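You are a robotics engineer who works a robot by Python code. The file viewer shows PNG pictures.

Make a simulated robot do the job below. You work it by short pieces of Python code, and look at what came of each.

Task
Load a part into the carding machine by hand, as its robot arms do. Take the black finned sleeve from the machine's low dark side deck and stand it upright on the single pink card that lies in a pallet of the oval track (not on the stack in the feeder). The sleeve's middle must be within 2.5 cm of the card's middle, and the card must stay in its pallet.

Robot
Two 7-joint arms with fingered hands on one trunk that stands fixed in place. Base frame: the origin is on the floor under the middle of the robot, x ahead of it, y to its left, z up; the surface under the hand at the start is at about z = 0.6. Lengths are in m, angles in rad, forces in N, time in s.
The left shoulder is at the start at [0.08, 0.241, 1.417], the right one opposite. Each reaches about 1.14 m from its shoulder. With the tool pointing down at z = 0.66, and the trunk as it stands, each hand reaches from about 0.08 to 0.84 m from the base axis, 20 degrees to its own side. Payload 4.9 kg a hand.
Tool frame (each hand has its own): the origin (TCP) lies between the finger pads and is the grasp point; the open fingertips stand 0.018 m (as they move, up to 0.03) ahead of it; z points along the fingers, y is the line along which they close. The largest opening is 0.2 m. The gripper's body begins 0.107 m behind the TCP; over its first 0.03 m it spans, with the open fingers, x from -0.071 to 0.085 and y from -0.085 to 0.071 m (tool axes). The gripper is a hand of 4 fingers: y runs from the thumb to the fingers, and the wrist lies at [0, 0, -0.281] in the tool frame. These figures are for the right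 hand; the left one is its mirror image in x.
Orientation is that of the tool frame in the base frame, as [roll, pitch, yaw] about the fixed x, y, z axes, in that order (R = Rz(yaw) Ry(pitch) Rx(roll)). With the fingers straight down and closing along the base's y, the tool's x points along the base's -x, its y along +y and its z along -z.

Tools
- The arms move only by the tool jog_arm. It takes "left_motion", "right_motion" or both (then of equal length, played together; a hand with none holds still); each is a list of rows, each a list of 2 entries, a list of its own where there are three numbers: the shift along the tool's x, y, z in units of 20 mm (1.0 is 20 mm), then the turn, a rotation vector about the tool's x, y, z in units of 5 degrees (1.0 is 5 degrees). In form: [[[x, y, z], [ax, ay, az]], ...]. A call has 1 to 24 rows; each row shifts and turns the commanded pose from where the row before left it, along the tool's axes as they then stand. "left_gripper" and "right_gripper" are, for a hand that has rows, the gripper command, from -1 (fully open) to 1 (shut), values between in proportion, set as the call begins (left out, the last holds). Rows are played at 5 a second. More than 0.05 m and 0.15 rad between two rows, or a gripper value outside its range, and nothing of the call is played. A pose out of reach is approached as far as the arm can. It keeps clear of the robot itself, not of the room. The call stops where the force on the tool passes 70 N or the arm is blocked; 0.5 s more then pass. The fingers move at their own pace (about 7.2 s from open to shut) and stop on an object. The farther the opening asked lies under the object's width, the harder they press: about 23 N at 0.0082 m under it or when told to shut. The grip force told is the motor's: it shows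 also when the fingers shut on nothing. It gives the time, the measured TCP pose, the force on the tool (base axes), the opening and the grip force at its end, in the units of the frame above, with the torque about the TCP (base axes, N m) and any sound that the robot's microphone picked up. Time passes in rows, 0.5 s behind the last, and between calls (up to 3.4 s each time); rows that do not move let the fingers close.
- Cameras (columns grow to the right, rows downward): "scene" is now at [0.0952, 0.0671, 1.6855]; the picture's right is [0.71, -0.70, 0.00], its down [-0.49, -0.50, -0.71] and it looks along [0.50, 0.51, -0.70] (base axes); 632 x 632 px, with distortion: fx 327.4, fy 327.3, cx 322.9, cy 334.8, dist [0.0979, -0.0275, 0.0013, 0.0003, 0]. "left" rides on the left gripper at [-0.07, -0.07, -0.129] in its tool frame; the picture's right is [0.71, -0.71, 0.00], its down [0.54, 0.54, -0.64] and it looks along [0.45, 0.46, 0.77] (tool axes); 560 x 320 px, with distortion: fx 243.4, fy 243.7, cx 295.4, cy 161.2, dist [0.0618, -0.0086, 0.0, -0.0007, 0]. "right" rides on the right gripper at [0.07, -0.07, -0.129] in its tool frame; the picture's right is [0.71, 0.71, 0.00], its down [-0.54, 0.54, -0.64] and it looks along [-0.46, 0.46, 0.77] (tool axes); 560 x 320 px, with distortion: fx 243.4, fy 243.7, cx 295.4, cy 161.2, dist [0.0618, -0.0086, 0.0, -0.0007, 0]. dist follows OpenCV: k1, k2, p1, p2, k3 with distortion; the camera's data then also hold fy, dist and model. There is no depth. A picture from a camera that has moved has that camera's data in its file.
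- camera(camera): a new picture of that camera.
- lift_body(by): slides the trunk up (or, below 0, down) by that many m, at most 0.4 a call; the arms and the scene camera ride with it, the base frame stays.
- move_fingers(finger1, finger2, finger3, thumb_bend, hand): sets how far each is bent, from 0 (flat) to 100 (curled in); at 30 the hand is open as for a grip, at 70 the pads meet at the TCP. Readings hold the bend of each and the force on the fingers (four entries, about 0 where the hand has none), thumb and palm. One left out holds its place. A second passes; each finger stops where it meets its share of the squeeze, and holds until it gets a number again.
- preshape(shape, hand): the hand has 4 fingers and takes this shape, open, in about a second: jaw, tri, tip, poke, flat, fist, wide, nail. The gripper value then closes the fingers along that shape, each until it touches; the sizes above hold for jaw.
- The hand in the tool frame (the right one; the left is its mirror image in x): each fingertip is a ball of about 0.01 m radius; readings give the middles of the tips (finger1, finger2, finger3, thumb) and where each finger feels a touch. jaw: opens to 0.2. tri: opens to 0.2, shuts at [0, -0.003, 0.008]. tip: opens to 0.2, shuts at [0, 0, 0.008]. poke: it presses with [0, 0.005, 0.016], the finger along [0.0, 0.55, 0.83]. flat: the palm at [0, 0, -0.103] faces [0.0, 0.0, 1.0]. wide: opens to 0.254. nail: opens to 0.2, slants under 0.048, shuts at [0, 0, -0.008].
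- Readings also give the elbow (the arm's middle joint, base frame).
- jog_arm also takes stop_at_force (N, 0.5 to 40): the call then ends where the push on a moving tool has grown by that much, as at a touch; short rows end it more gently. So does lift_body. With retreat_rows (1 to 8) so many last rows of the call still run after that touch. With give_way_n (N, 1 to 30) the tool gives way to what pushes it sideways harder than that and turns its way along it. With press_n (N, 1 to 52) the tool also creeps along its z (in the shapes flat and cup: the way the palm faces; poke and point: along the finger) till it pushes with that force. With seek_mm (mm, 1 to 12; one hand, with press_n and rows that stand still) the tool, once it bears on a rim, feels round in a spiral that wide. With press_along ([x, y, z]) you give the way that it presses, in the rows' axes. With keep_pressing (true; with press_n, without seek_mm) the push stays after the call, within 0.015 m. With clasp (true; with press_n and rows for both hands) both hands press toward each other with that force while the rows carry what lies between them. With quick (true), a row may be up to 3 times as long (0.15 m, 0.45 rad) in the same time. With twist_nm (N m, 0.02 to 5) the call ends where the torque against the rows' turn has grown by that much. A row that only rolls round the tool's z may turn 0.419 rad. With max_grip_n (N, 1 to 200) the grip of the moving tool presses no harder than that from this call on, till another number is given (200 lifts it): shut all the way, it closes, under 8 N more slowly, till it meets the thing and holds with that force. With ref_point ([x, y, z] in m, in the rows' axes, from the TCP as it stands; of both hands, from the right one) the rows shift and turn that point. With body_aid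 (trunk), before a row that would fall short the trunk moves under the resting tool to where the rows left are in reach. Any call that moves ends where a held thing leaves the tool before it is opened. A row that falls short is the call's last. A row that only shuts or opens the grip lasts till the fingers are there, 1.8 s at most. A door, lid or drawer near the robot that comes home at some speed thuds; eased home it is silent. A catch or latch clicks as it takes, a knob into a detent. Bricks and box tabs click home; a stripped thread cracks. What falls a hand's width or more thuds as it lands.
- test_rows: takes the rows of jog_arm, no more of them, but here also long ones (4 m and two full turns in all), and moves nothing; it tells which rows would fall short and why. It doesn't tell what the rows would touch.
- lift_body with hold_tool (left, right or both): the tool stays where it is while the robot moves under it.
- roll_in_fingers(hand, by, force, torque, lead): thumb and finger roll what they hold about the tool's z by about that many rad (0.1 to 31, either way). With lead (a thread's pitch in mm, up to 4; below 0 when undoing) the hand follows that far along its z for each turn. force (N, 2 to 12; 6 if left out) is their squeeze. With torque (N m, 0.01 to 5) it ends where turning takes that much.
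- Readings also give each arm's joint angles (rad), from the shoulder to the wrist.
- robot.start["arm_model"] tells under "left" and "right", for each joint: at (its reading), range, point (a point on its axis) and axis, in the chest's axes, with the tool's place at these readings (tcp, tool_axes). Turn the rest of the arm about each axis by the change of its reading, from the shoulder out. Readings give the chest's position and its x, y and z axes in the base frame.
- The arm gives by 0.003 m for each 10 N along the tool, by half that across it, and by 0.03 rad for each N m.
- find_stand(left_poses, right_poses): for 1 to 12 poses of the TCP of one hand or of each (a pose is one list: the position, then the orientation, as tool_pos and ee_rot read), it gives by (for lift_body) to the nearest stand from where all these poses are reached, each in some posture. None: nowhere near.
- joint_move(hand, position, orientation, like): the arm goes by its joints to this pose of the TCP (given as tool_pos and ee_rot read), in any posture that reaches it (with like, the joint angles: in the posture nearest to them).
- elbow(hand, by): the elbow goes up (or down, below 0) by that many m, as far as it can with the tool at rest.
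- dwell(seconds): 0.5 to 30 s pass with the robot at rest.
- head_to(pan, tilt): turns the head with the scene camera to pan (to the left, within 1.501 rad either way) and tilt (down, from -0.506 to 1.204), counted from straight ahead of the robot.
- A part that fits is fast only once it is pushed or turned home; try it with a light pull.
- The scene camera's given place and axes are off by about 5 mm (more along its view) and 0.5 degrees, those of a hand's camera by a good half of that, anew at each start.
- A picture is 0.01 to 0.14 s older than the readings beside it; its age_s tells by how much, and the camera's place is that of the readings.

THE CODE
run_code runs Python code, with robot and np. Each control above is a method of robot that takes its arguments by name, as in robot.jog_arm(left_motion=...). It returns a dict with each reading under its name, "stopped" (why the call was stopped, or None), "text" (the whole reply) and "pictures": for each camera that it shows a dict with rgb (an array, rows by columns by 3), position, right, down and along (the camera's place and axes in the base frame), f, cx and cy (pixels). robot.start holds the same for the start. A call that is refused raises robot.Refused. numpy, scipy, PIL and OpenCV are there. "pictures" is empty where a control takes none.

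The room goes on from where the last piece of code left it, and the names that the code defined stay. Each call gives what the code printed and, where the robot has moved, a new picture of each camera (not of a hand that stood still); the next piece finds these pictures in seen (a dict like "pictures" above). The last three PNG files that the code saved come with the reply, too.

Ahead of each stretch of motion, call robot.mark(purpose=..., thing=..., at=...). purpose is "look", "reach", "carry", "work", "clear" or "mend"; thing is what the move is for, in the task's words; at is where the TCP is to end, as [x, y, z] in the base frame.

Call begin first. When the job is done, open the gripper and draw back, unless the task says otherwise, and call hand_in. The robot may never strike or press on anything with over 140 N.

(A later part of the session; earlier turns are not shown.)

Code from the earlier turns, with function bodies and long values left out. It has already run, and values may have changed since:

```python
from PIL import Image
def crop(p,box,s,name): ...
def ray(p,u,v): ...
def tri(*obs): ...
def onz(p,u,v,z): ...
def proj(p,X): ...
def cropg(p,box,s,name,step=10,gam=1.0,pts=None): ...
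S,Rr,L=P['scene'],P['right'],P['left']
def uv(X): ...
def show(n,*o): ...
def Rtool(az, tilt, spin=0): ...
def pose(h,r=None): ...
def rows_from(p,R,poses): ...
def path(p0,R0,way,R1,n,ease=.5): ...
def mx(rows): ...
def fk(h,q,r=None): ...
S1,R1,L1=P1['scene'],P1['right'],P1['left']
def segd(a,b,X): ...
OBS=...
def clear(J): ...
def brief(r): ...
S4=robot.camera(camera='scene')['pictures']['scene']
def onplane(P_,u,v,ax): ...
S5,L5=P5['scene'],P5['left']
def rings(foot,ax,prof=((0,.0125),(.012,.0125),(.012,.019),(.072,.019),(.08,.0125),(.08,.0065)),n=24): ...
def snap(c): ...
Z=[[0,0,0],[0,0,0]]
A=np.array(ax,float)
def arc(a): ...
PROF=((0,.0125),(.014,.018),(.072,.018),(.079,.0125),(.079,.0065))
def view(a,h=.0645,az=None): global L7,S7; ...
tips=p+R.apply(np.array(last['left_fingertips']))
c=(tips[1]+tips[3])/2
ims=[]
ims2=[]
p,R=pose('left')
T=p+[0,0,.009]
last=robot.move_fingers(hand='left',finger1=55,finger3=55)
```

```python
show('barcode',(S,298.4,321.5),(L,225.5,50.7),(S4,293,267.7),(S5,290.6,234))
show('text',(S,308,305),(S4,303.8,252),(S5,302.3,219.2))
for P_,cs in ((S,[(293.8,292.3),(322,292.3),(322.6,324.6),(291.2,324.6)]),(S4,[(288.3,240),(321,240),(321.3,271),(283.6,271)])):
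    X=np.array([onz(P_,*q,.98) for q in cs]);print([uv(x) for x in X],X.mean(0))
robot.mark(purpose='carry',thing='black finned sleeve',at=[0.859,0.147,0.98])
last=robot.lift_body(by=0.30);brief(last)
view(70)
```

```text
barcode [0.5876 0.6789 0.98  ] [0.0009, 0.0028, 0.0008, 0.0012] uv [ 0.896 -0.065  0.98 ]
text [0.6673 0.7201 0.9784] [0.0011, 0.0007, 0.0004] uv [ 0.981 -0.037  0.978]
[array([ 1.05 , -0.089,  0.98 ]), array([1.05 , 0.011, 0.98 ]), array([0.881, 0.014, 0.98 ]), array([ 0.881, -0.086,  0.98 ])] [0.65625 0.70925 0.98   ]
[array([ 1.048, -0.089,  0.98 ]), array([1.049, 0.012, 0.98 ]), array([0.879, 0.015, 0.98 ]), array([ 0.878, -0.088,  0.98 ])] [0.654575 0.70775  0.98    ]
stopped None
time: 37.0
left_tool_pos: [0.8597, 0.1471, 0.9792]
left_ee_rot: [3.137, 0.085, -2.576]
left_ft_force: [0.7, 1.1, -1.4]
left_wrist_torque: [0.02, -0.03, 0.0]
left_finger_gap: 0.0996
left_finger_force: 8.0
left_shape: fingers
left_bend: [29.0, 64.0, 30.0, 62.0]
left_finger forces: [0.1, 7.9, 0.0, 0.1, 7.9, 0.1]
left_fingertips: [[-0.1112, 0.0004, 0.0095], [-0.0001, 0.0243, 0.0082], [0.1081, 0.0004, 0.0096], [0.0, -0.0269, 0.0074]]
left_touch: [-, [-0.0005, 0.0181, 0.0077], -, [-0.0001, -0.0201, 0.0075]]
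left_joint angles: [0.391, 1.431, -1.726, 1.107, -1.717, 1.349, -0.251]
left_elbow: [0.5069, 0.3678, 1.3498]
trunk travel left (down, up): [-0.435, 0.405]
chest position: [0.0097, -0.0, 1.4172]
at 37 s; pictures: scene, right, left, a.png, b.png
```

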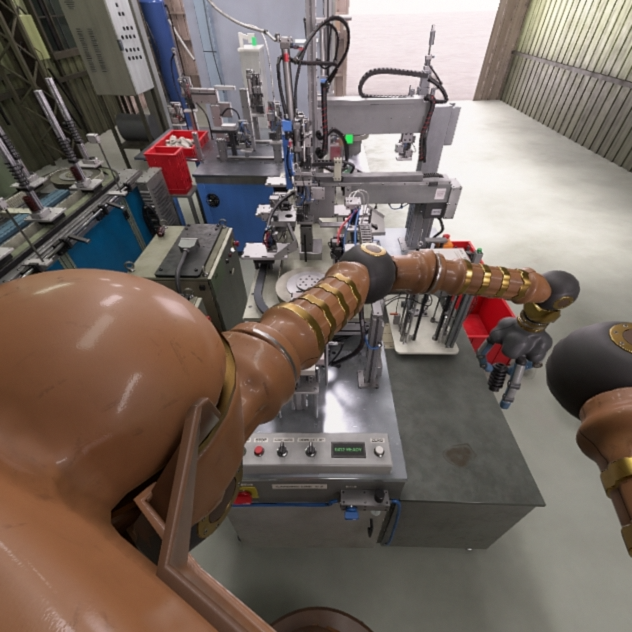

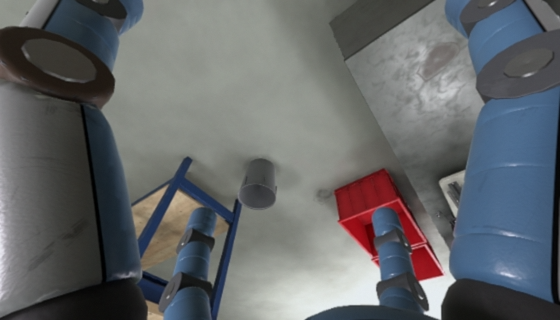

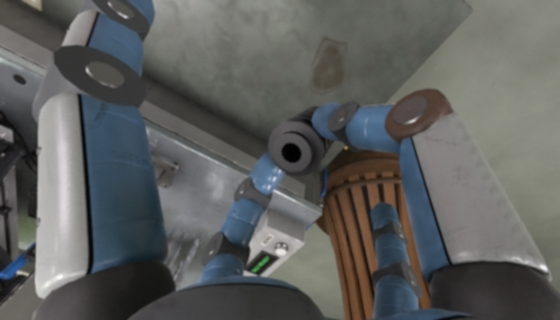

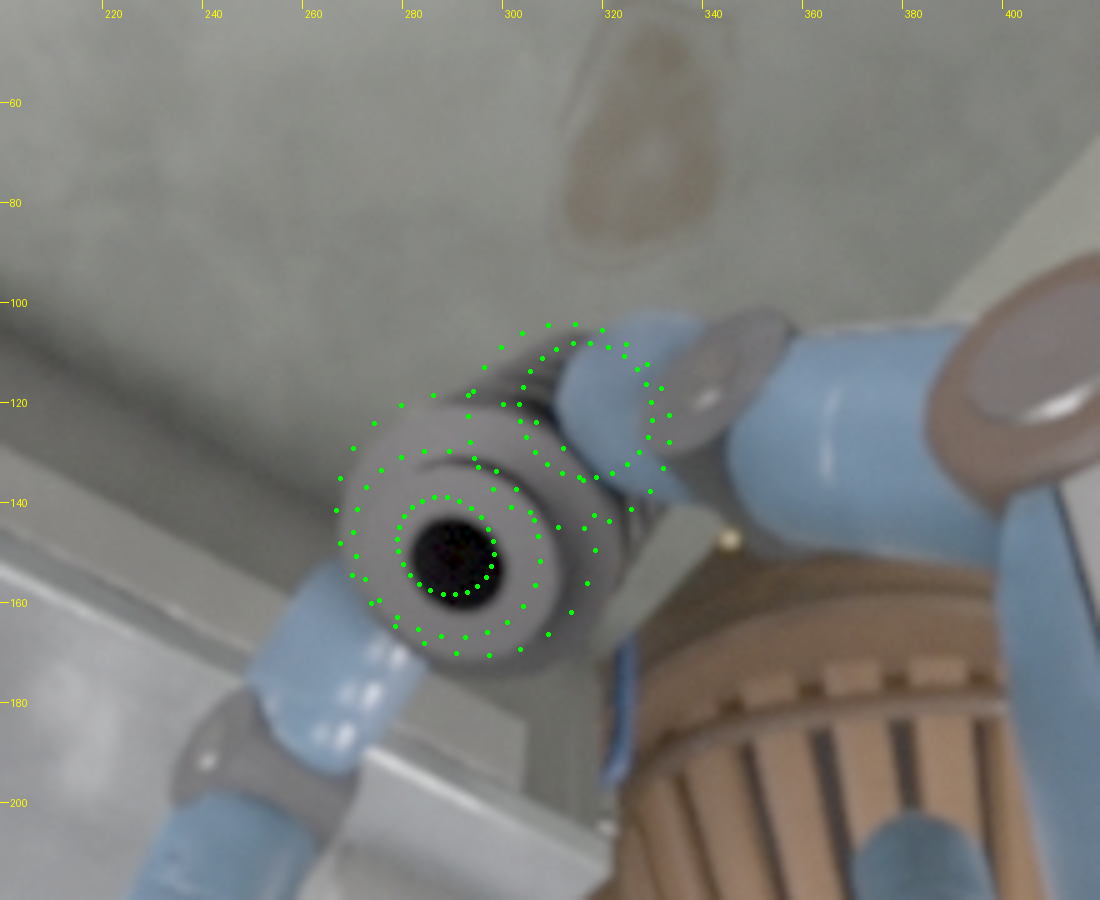

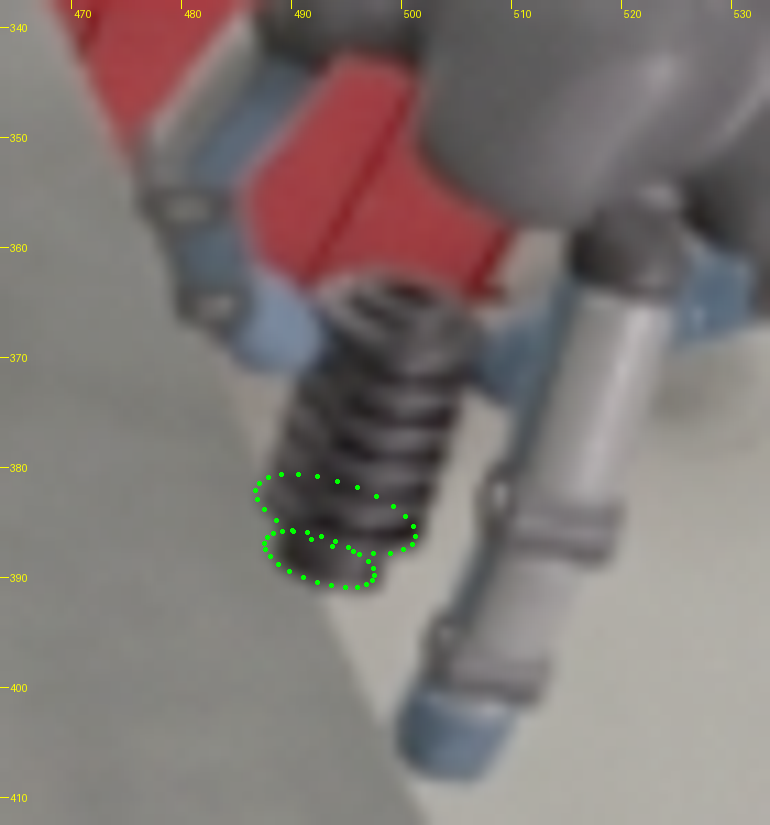

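```python
robot.mark(purpose='carry',thing='black finned sleeve',at=[0.645,0.70,1.11])
for i in range(2):
    if min(last['left_bend'][0],last['left_bend'][2])<48:
        last=robot.move_fingers(hand='left',finger1=53,finger3=53);print(last['left_bend'],last['left_finger forces'])
brief(last)
RC=Rtool(52,26,0)
print('cam',uv(RC.apply([-.07,-.07,-.129])),'wrist',uv(RC.apply([0,0,-.281])))
p,R=pose('left')
T=np.array([0.645,0.698,1.11])
PC=path(p,R,[(0.76,0.22,1.14),(0.63,0.39,1.255),(0.585,0.59,1.225),T],RC,24,ease=.6)
rl=rows_from(p,R,PC);print(mx(rl),robot.test_rows(left_motion=rl)['text'])
HP=np.array([[0,0,.008],[.028,0,.066],[-.09,0,-.04],[.09,0,-.04],[0,.08,-.045],[0,-.08,-.045],[-.055,0,.008],[-.07,-.07,-.129]])
for q,Q in PC:
    W=q+Q.apply(HP);print(uv(q),{k:round(float(min(np.linalg.norm(W-X,axis=1).min() for X in v)),3) for k,v in OBS.items()})
```

```text
[34.0, 64.0, 35.0, 62.0] [0.0, 7.9, 0.1, 0.0, 8.0, 0.0]
[39.0, 64.0, 40.0, 62.0] [0.0, 8.1, 0.1, 0.0, 8.1, 0.0]
stopped None
time: 38.8
left_tool_pos: [0.858, 0.146, 0.9803]
left_ee_rot: [3.137, 0.085, -2.576]
left_ft_force: [-0.6, -0.5, -0.6]
left_mean force: [-0.2, -0.12, -0.43]
left_wrist_torque: [0.01, 0.02, 0.02]
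left_finger_gap: 0.0739
left_finger_force: 8.2
left_shape: fingers
left_bend: [39.0, 64.0, 40.0, 62.0]
left_finger forces: [0.0, 8.1, 0.1, 0.0, 8.1, 0.0]
left_fingertips: [[-0.0837, 0.0, 0.015], [-0.0001, 0.0243, 0.0082], [0.082, 0.0006, 0.0153], [0.0, -0.0269, 0.0074]]
left_touch: [-, [-0.0007, 0.0184, 0.0083], -, [0.0002, -0.0203, 0.0073]]
left_joint angles: [0.391, 1.433, -1.726, 1.108, -1.717, 1.349, -0.25]
left_elbow: [0.5029, 0.373, 1.3508]
trunk travel left (down, up): [-0.435, 0.405]
chest position: [0.0094, 0.0001, 1.4173]
cam [0.015 0.069 0.147] wrist [-0.122  0.015  0.253]
(np.float64(0.04508949905820933), np.float64(0.027083216423292363)) every row is in reach
left fingertips at the last pose, as now bent (base frame): [[0.694, 0.763, 1.132], [0.626, 0.717, 1.101], [0.603, 0.645, 1.059], [0.667, 0.684, 1.102]]
[0.708 0.495 0.994] {'column': 0.275, 'hose': 0.315, 'chain': 0.317, 'stack': 0.422}
[0.706 0.483 1.012] {'column': 0.266, 'hose': 0.305, 'chain': 0.303, 'stack': 0.413}
[0.703 0.469 1.033] {'column': 0.255, 'hose': 0.294, 'chain': 0.287, 'stack': 0.402}
[0.7   0.452 1.057] {'column': 0.244, 'hose': 0.28, 'chain': 0.27, 'stack': 0.391}
[0.698 0.432 1.083] {'column': 0.234, 'hose': 0.267, 'chain': 0.254, 'stack': 0.381}
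[0.695 0.409 1.111] {'column': 0.228, 'hose': 0.254, 'chain': 0.238, 'stack': 0.37}
[0.693 0.383 1.139] {'column': 0.224, 'hose': 0.244, 'chain': 0.225, 'stack': 0.361}
[0.692 0.353 1.166] {'column': 0.225, 'hose': 0.236, 'chain': 0.215, 'stack': 0.351}
[0.693 0.319 1.192] {'column': 0.215, 'hose': 0.231, 'chain': 0.209, 'stack': 0.343}
[0.696 0.282 1.215] {'column': 0.203, 'hose': 0.22, 'chain': 0.185, 'stack': 0.32}
[0.702 0.242 1.234] {'column': 0.186, 'hose': 0.197, 'chain': 0.165, 'stack': 0.296}
[0.712 0.2   1.248] {'column': 0.173, 'hose': 0.173, 'chain': 0.15, 'stack': 0.272}
[0.725 0.158 1.257] {'column': 0.165, 'hose': 0.151, 'chain': 0.141, 'stack': 0.251}
[0.743 0.117 1.26 ] {'column': 0.162, 'hose': 0.135, 'chain': 0.137, 'stack': 0.234}
[0.763 0.078 1.258] {'column': 0.165, 'hose': 0.127, 'chain': 0.135, 'stack': 0.221}
[0.786 0.043 1.251] {'column': 0.173, 'hose': 0.127, 'chain': 0.141, 'stack': 0.214}
[0.811 0.014 1.238] {'column': 0.182, 'hose': 0.133, 'chain': 0.153, 'stack': 0.212}
[ 0.837 -0.008  1.22 ] {'column': 0.191, 'hose': 0.141, 'chain': 0.143, 'stack': 0.215}
[ 0.863 -0.021  1.199] {'column': 0.194, 'hose': 0.15, 'chain': 0.131, 'stack': 0.221}
[ 0.886 -0.029  1.177] {'column': 0.183, 'hose': 0.142, 'chain': 0.123, 'stack': 0.21}
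[ 0.906 -0.033  1.156] {'column': 0.176, 'hose': 0.135, 'chain': 0.121, 'stack': 0.203}
[ 0.924 -0.035  1.137] {'column': 0.173, 'hose': 0.133, 'chain': 0.123, 'stack': 0.2}
[ 0.938 -0.037  1.122] {'column': 0.172, 'hose': 0.135, 'chain': 0.129, 'stack': 0.2}
[ 0.95  -0.037  1.11 ] {'column': 0.173, 'hose': 0.139, 'chain': 0.135, 'stack': 0.202}
at 39 s; pictures: scene, left
```

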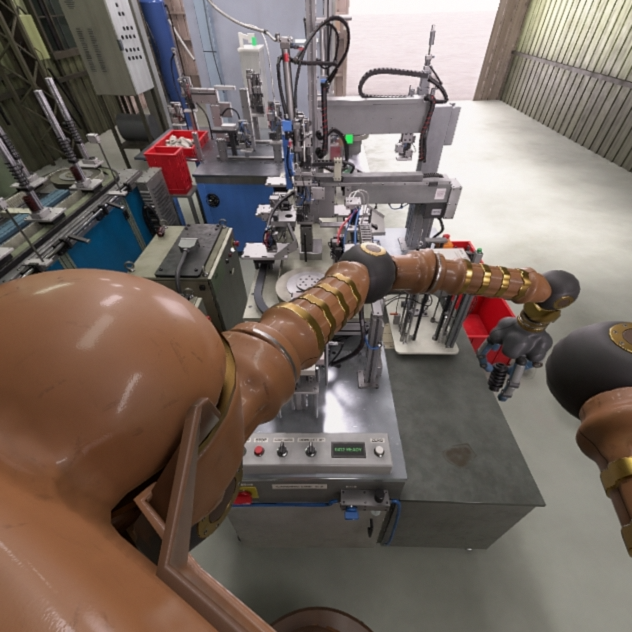

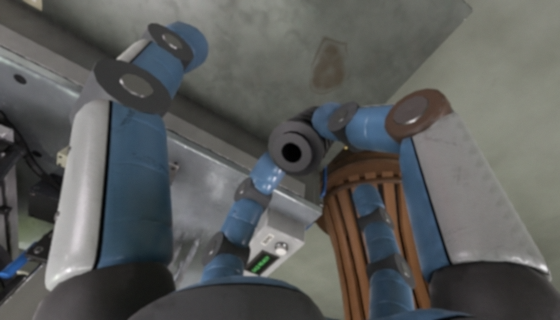

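```python
robot.mark(purpose='carry',thing='black finned sleeve',at=T.tolist())
last=robot.jog_arm(left_motion=rl);brief(last)
A=np.array([np.cos(np.radians(52)),np.sin(np.radians(52)),0])
view(90)
cropg(L7,(130,0,470,320),3.4,'c.png',step=20,pts=proj(L7,[[.6555,.7085,.98]]))
```

```text
stopped None
time: 44.2
left_tool_pos: [0.6416, 0.6984, 1.108]
left_ee_rot: [-3.138, 0.45, -2.229]
left_ft_force: [-0.1, 0.5, -0.6]
left_wrist_torque: [-0.01, 0.0, 0.01]
left_finger_gap: 0.0718
left_finger_force: 8.0
left_shape: fingers
left_bend: [40.0, 64.0, 41.0, 62.0]
left_finger forces: [0.0, 8.1, 0.0, 0.0, 8.1, 0.1]
left_fingertips: [[-0.0823, 0.0005, 0.0158], [-0.0001, 0.0243, 0.0082], [0.0797, 0.0004, 0.0158], [0.0, -0.0269, 0.0074]]
left_touch: [-, [-0.0005, 0.0183, 0.0085], -, [0.0003, -0.0199, 0.0074]]
left_joint angles: [1.489, 1.588, -1.702, 1.798, -2.026, 1.295, -0.26]
left_elbow: [0.1554, 0.6834, 1.4193]
left joints allow a turn about the tool's z of: [2.793, -4.014]
trunk travel left (down, up): [-0.435, 0.405]
chest position: [0.0064, 0.0052, 1.4158]
at 44 s; pictures: scene, left, a.png, b.png, c.png
```

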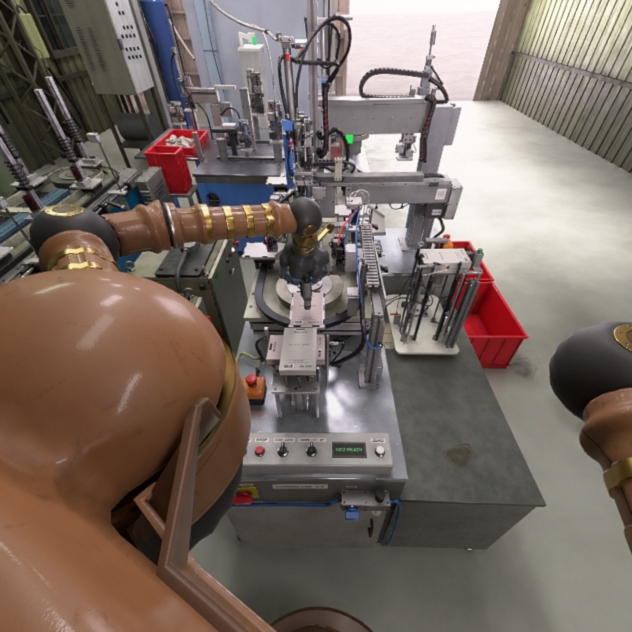

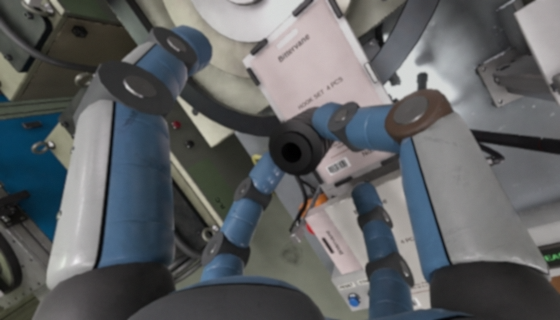

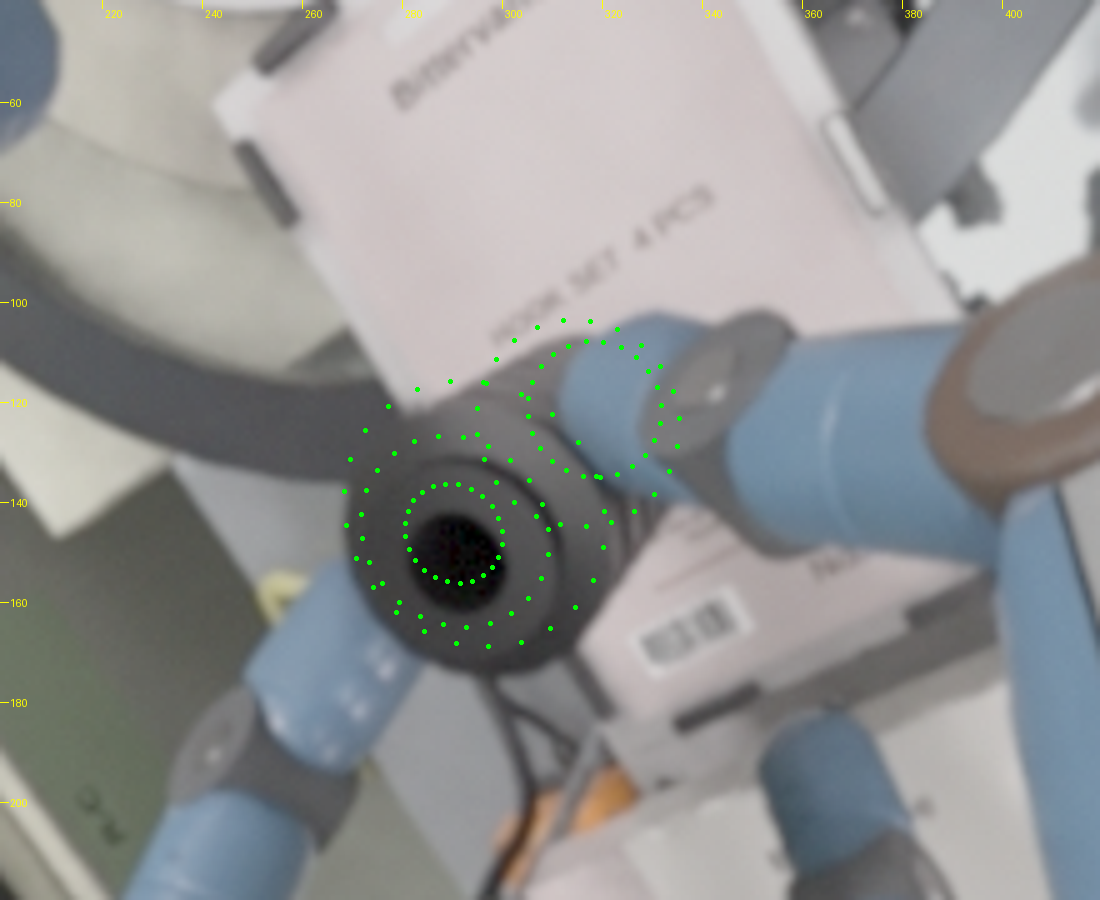

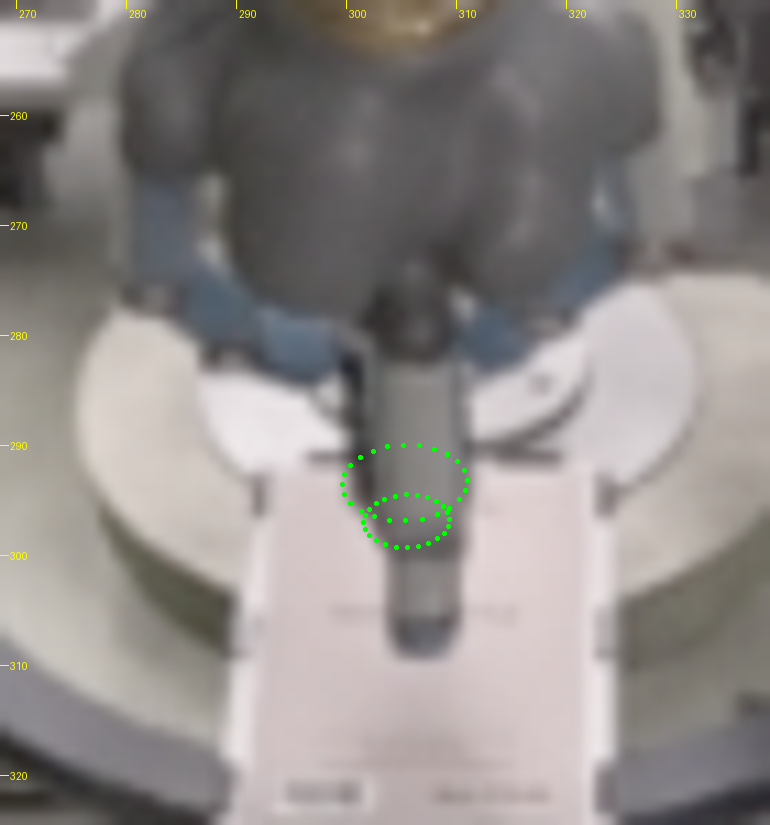

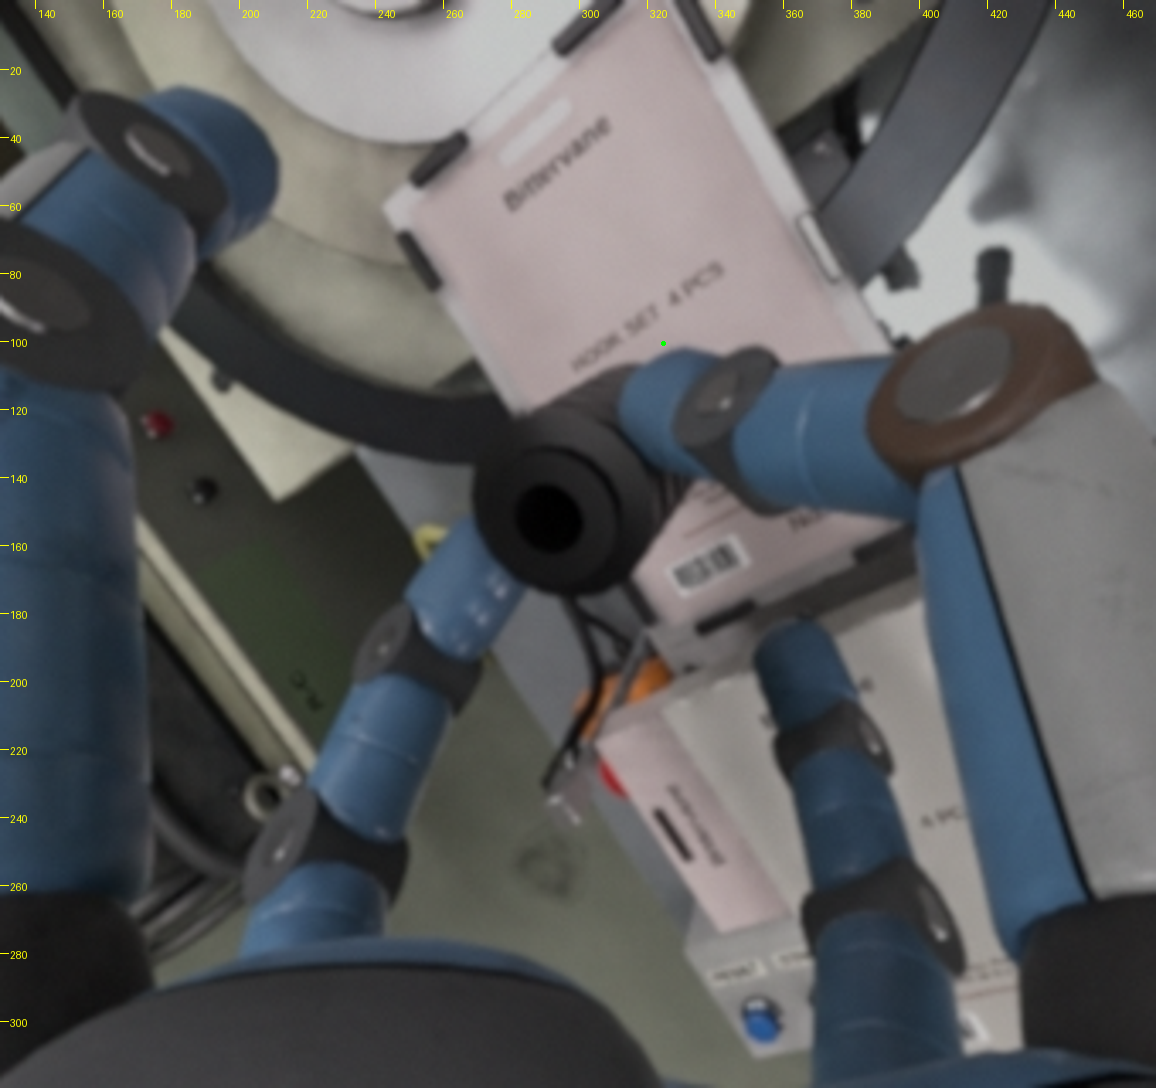

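```python
show('barcode',(S,298.4,321.5),(S4,293,267.7),(S5,290.6,234),(L7,337.3,165.5))
cs=[onz(L7,*q,.98) for q in [(250.5,62),(325,4),(323,185)]];print([uv(x) for x in cs]);CM=(cs[1]+cs[2])/2;print('card middle',CM)
assert np.linalg.norm(CM[:2]-[.6555,.7085])<.008
CM=(CM+[.6555,.7085,.98])/2
p,R=pose('left')
off=R.apply([0,-.0013,.008])
T=np.array([CM[0]-off[0],CM[1]-off[1],1.059])
robot.mark(purpose='carry',thing='black finned sleeve',at=[T[0],T[1],1.0505])
last=robot.jog_arm(left_motion=rows_from(p,R,path(p,R,[(p*.3+T*.7)+[0,0,.008],T],R,7,ease=.8)));brief(last)
assert last['stopped'] is None
p,R=pose('left')
last=robot.jog_arm(left_motion=rows_from(p,R,[(p-[0,0,.001*i],R) for i in range(1,15)]),stop_at_force=2.0);brief(last)
view(90)
```

```text
barcode [0.5861 0.676  0.9818] [0.0008, 0.0004, 0.0007, 0.0007] uv [ 0.892 -0.064  0.982]
[array([ 1.047, -0.087,  0.98 ]), array([1.04, 0.01, 0.98]), array([ 0.878, -0.094,  0.98 ])]
card middle [0.64845 0.70785 0.98   ]
stopped None
time: 46.1
left_tool_pos: [0.652, 0.7064, 1.0602]
left_ee_rot: [-3.14, 0.45, -2.229]
left_ft_force: [-0.7, 0.0, -0.3]
left_wrist_torque: [0.01, 0.0, 0.0]
left_finger_gap: 0.0718
left_finger_force: 7.9
left_shape: fingers
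left_bend: [40.0, 64.0, 41.0, 62.0]
left_finger forces: [0.1, 8.0, 0.0, 0.0, 8.1, 0.1]
left_fingertips: [[-0.0823, 0.0005, 0.0158], [-0.0001, 0.0243, 0.0082], [0.0797, 0.0004, 0.0158], [0.0, -0.0269, 0.0074]]
left_touch: [-, [0.0008, 0.0181, 0.0085], -, [0.0003, -0.0202, 0.0075]]
left_joint angles: [1.461, 1.532, -1.758, 1.735, -2.086, 1.244, -0.262]
left_elbow: [0.1713, 0.6789, 1.3912]
left joints allow a turn about the tool's z of: [2.967, -3.84]
trunk travel left (down, up): [-0.435, 0.405]
chest position: [0.0064, 0.0054, 1.4158]
stopped stopped in row 7 (left hand): the force on the tool changed by as much as was asked; the commanded pose now lies on the row's line, as far along as the tool got
time: 48.0
left_tool_pos: [0.6528, 0.7075, 1.0547]
left_ee_rot: [-3.14, 0.45, -2.229]
left_ft_force: [0.3, 0.1, 0.2]
left_wrist_torque: [0.01, 0.02, 0.0]
left_finger_gap: 0.0718
left_finger_force: 9.2
left_shape: fingers
left_bend: [40.0, 64.0, 41.0, 62.0]
left_finger forces: [0.0, 8.5, 0.0, 0.1, 8.5, 0.0]
left_fingertips: [[-0.0823, 0.0005, 0.0158], [-0.0001, 0.0243, 0.0082], [0.0797, 0.0004, 0.0158], [0.0, -0.0269, 0.0074]]
left_touch: [-, [-0.0003, 0.019, 0.0084], -, [-0.0002, -0.0197, 0.0065]]
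left_joint angles: [1.459, 1.527, -1.765, 1.731, -2.093, 1.239, -0.26]
left_elbow: [0.1699, 0.6805, 1.3901]
left joints allow a turn about the tool's z of: [2.967, -3.84]
trunk travel left (down, up): [-0.435, 0.405]
chest position: [0.0065, 0.0054, 1.4158]
stopped in row 7 (left hand): the force on the tool changed by as much as was asked; the commanded pose now lies on the row's line, as far along as the tool got
at 48 s; pictures: scene, left, a.png, b.png
```

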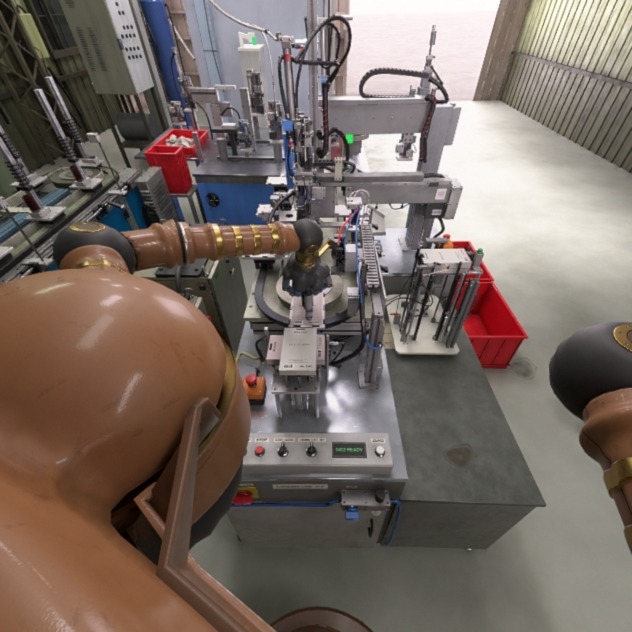

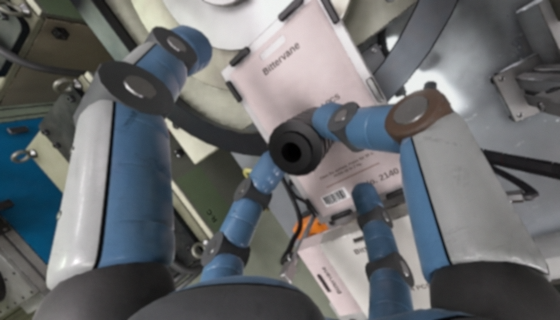

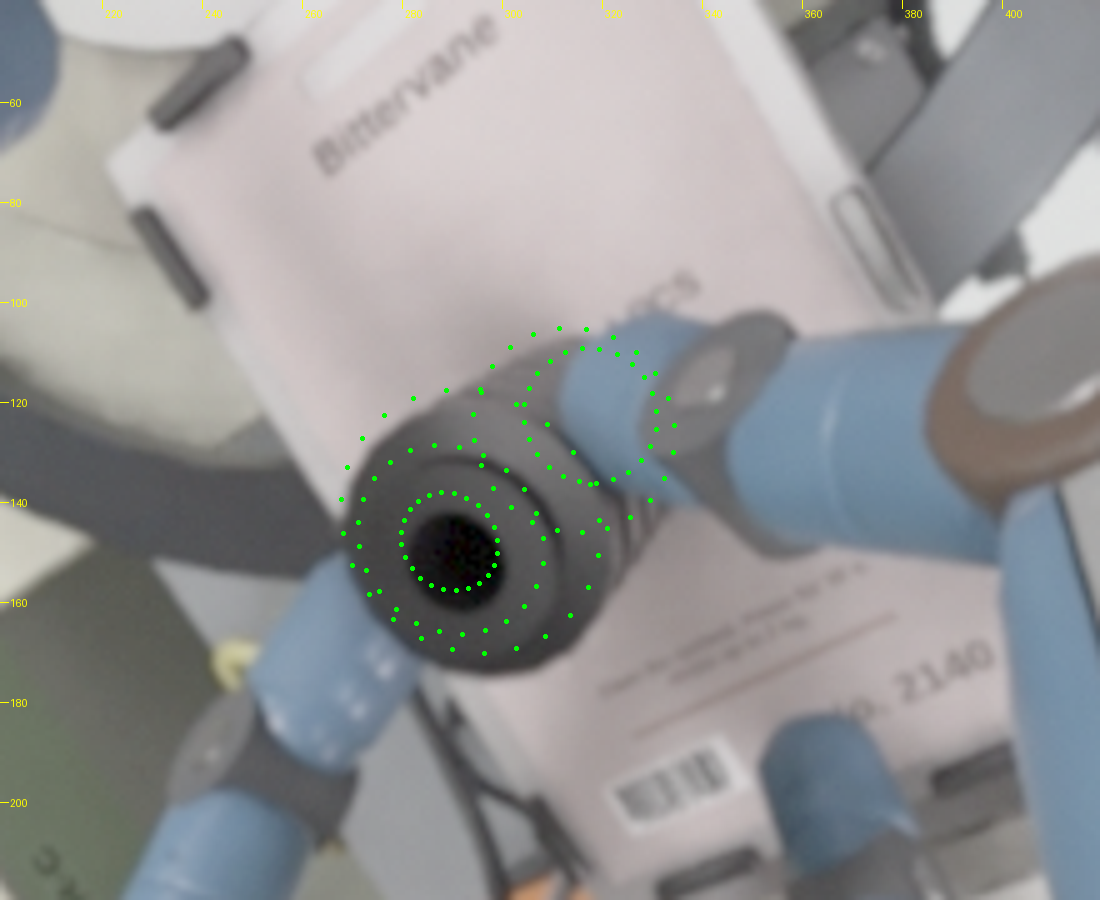

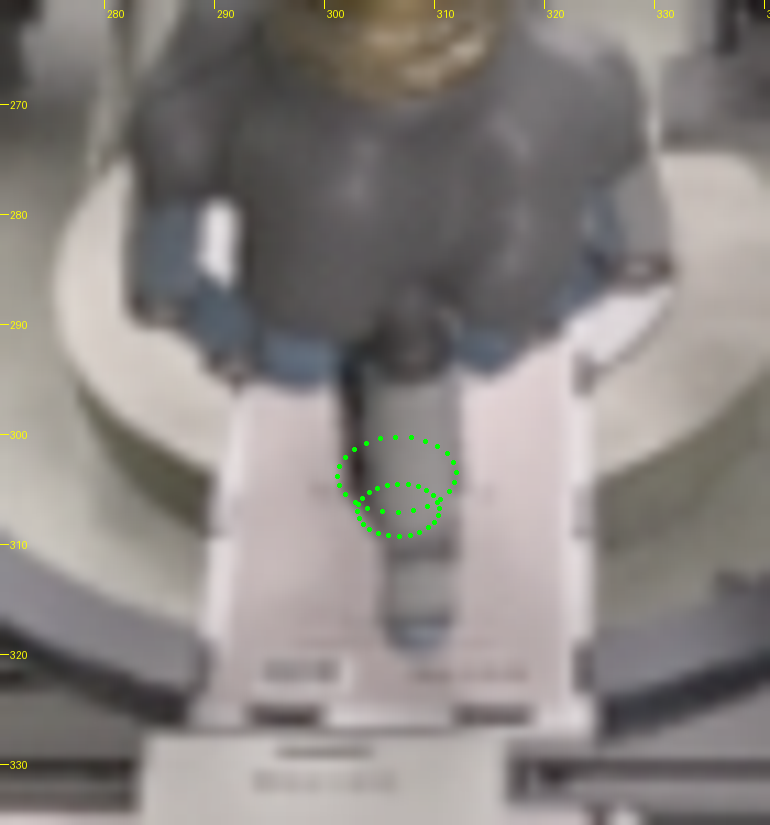

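```python
robot.mark(purpose='clear',thing='black finned sleeve',at=[0.56,0.63,1.25])
last=robot.move_fingers(hand='left',finger2=54,thumb_bend=53);brief(last)
view(90)
```

```text
stopped None
time: 49.2
left_tool_pos: [0.651, 0.7057, 1.054]
left_ee_rot: [-3.14, 0.45, -2.229]
left_ft_force: [0.5, -0.3, -0.7]
left_mean force: [0.02, -0.06, -0.08]
left_wrist_torque: [0.0, 0.01, 0.0]
left_finger_gap: 0.0699
left_finger_force: 0.1
left_shape: fingers
left_bend: [44.0, 61.0, 45.0, 55.0]
left_finger forces: [0.0, 0.0, 0.0, 0.1, 0.1, 0.1]
left_fingertips: [[-0.0711, -0.0004, 0.0161], [0.0004, 0.0328, 0.0077], [0.0684, -0.0001, 0.0146], [0.0009, -0.0452, 0.0079]]
left_joint angles: [1.459, 1.527, -1.765, 1.731, -2.094, 1.237, -0.26]
left_elbow: [0.1725, 0.6785, 1.3907]
trunk travel left (down, up): [-0.435, 0.405]
chest position: [0.0064, 0.0053, 1.4158]
at 49 s; pictures: scene, a.png, b.png
```

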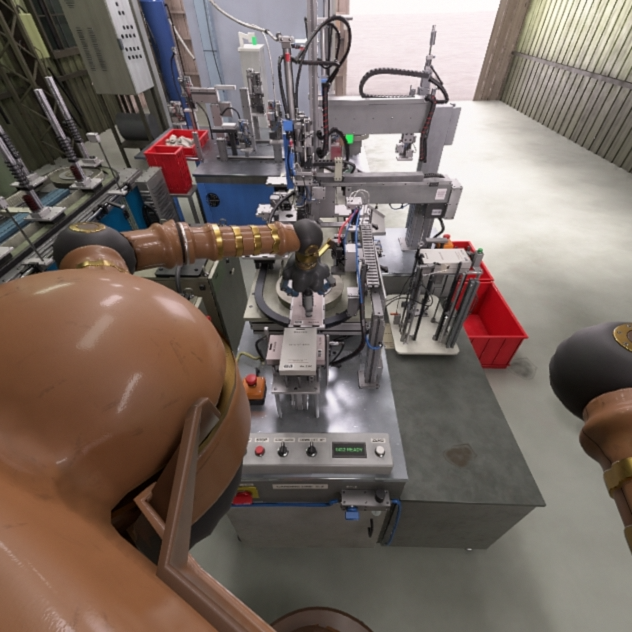

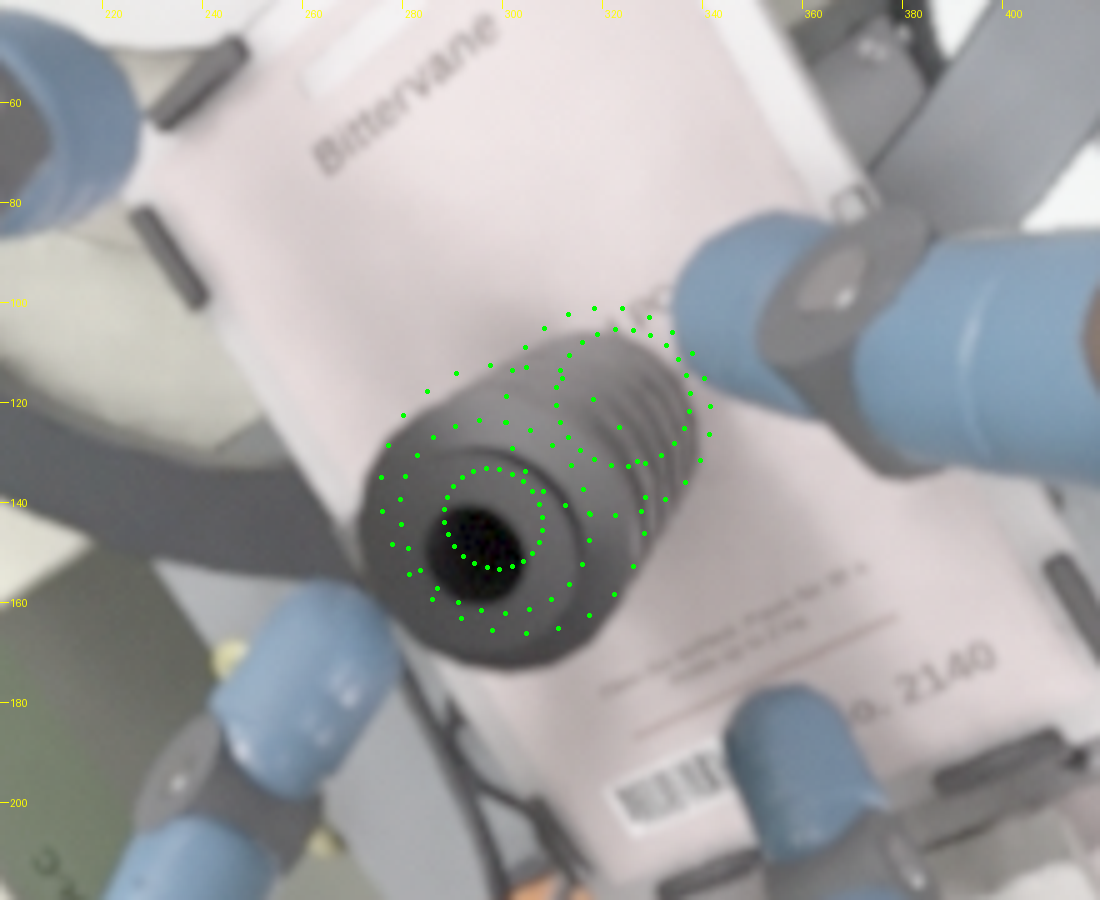

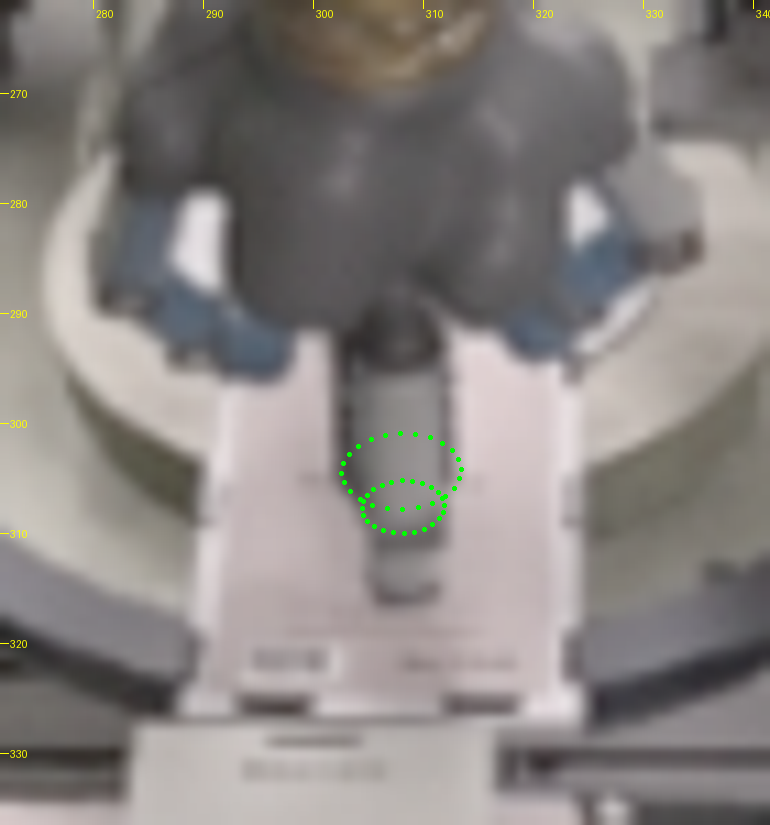

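```python
p,R=pose('left')
T1=p+R.apply([0,.002,0])+np.array([-.004,-.005,.07]);T2=np.array([0.52,0.60,1.26])
robot.mark(purpose='clear',thing='black finned sleeve',at=T2.tolist())
last=robot.jog_arm(left_motion=rows_from(p,R,path(p,R,[T1],R,6,ease=.5)))
assert last['stopped'] is None
rl=rows_from(T1,R,path(T1,R,[T2],R,14,ease=.5))
t=robot.test_rows(left_motion=rl)['text'];print(t);assert t.startswith('every')
last=robot.jog_arm(left_motion=rl,left_gripper=-1,max_grip_n=200);brief(last)
S8=snap('scene');L8=snap('left')
cropg(S8,(275,275,340,340),14,'a.png');cropg(L8,(200,0,400,120),5,'b.png',step=20)
```

```text
every row is in reach
left fingertips at the last pose, as now bent (base frame): [[0.553, 0.645, 1.277], [0.482, 0.634, 1.253], [0.491, 0.565, 1.228], [0.562, 0.572, 1.254]]
stopped None
time: 54.1
left_tool_pos: [0.5173, 0.5998, 1.2599]
left_ee_rot: [-3.139, 0.455, -2.228]
left_ft_force: [0.1, -0.3, 0.6]
left_wrist_torque: [-0.01, -0.02, 0.02]
left_finger_gap: 0.2001
left_finger_force: 0.1
left_shape: tip
left_bend: [0.0, 30.0, 0.0, 30.0]
left_finger forces: [0.0, 0.1, 0.1, 0.1, 0.0, 0.0]
left_fingertips: [[-0.1456, 0.0004, -0.0131], [0.0004, 0.1093, 0.0082], [0.1463, -0.0005, -0.0126], [-0.0005, -0.11, 0.0086]]
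left_joint angles: [1.707, 1.787, -1.44, 2.238, -1.775, 1.485, -0.091]
left_elbow: [0.0621, 0.676, 1.5183]
left joints allow a turn about the tool's z of: [2.967, -3.142]
trunk travel left (down, up): [-0.435, 0.405]
chest position: [0.0055, 0.0031, 1.4182]
at 54 s; pictures: scene, left, a.png, b.png
```

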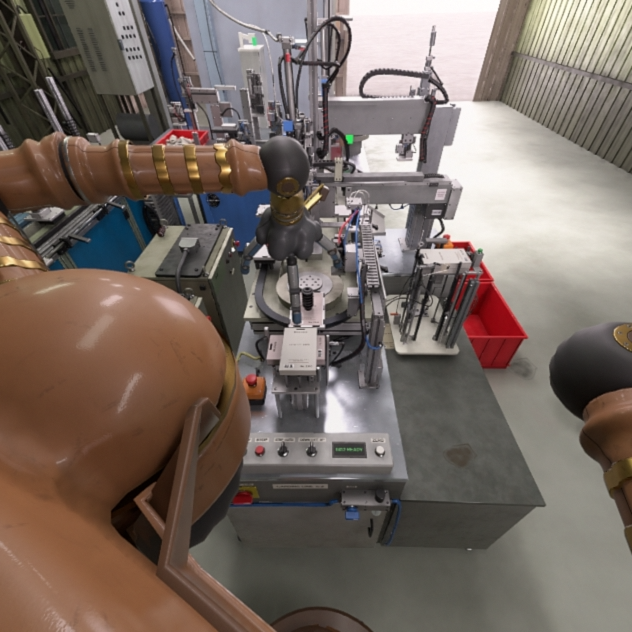

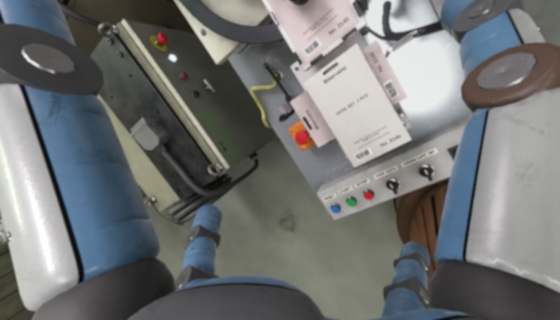

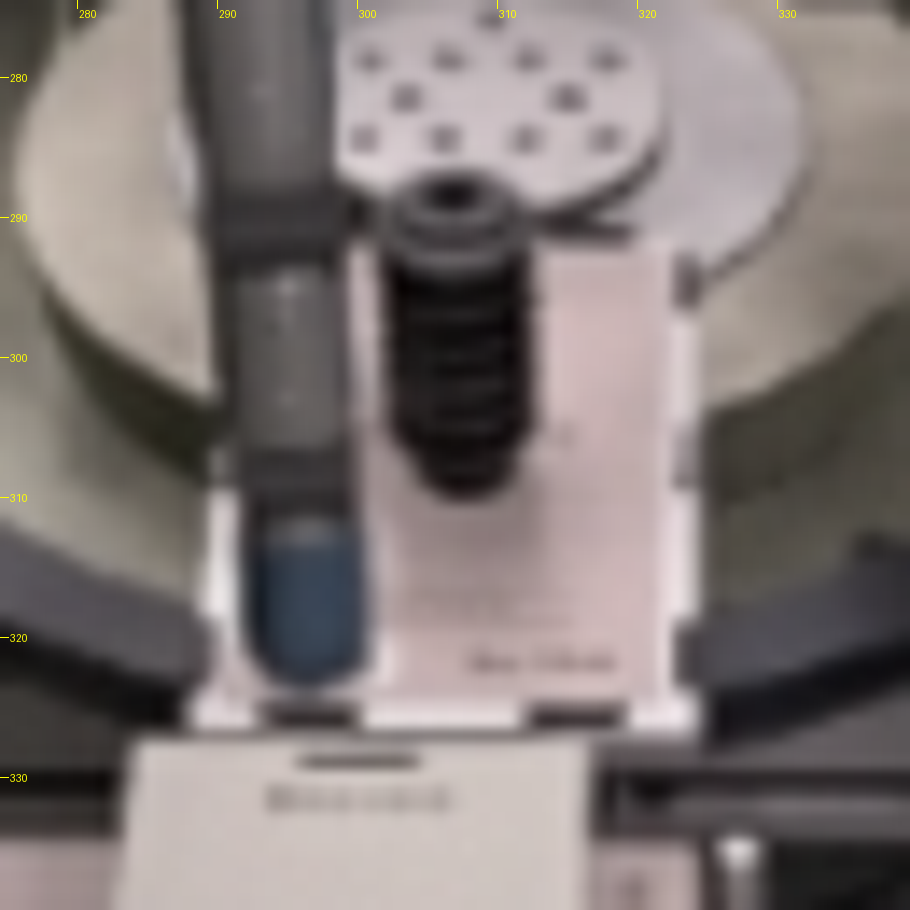

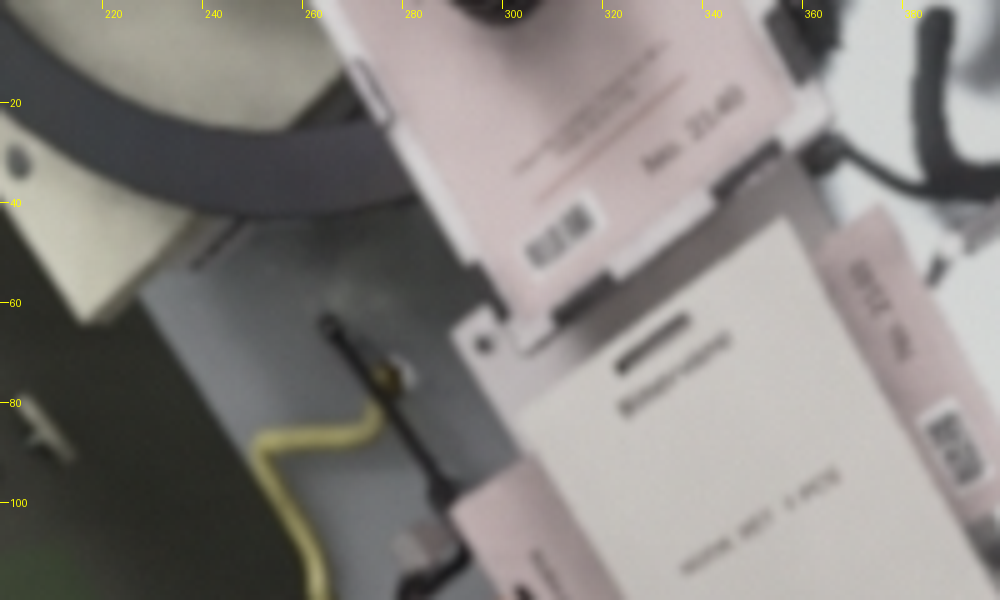

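```python
z=.983
C0=np.mean([onz(S,*q,z) for q in [(293.8,292.3),(322,292.3),(322.6,324.6),(291.2,324.6)]],0)
F=onz(S8,307.6,307.5,z);Tp=onz(S8,306.7,288.3,z+.079)
print(C0,F,Tp,np.linalg.norm((F-C0)[:2]),np.linalg.norm((Tp-C0)[:2]))
cropg(S1,(230,365,410,525),4,'t1.png',step=50);cropg(S8,(230,365,410,525),4,'t2.png',step=50)
Image.fromarray(np.hstack([np.array(Image.open('t1.png')),np.array(Image.open('t2.png'))])).save('a.png')
import os;os.remove('t1.png');os.remove('t2.png')
```

```text
[0.653875 0.70655  0.983   ] [0.6559 0.7057 0.983 ] [0.6558 0.7057 1.062 ] 0.0021961614239395634 0.0021043110511519635
at 54 s; pictures: a.png
```

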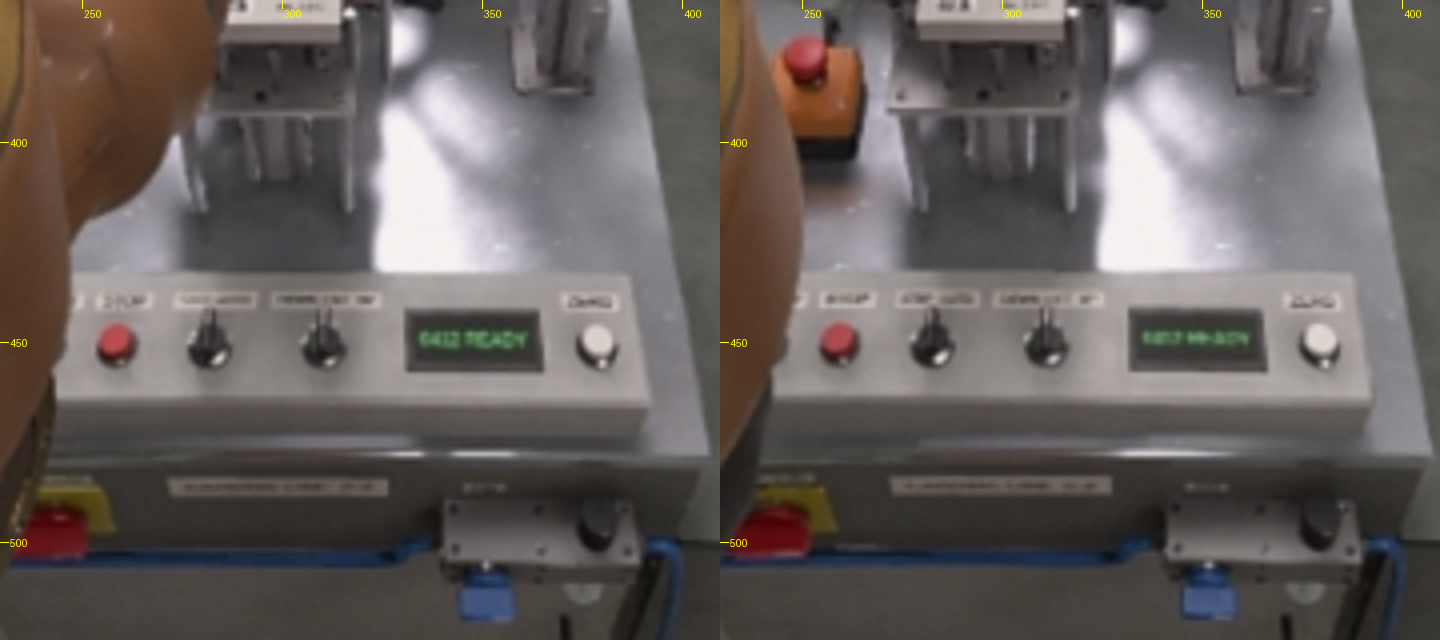

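Request:
hand_in()

```text
Handed in.
```

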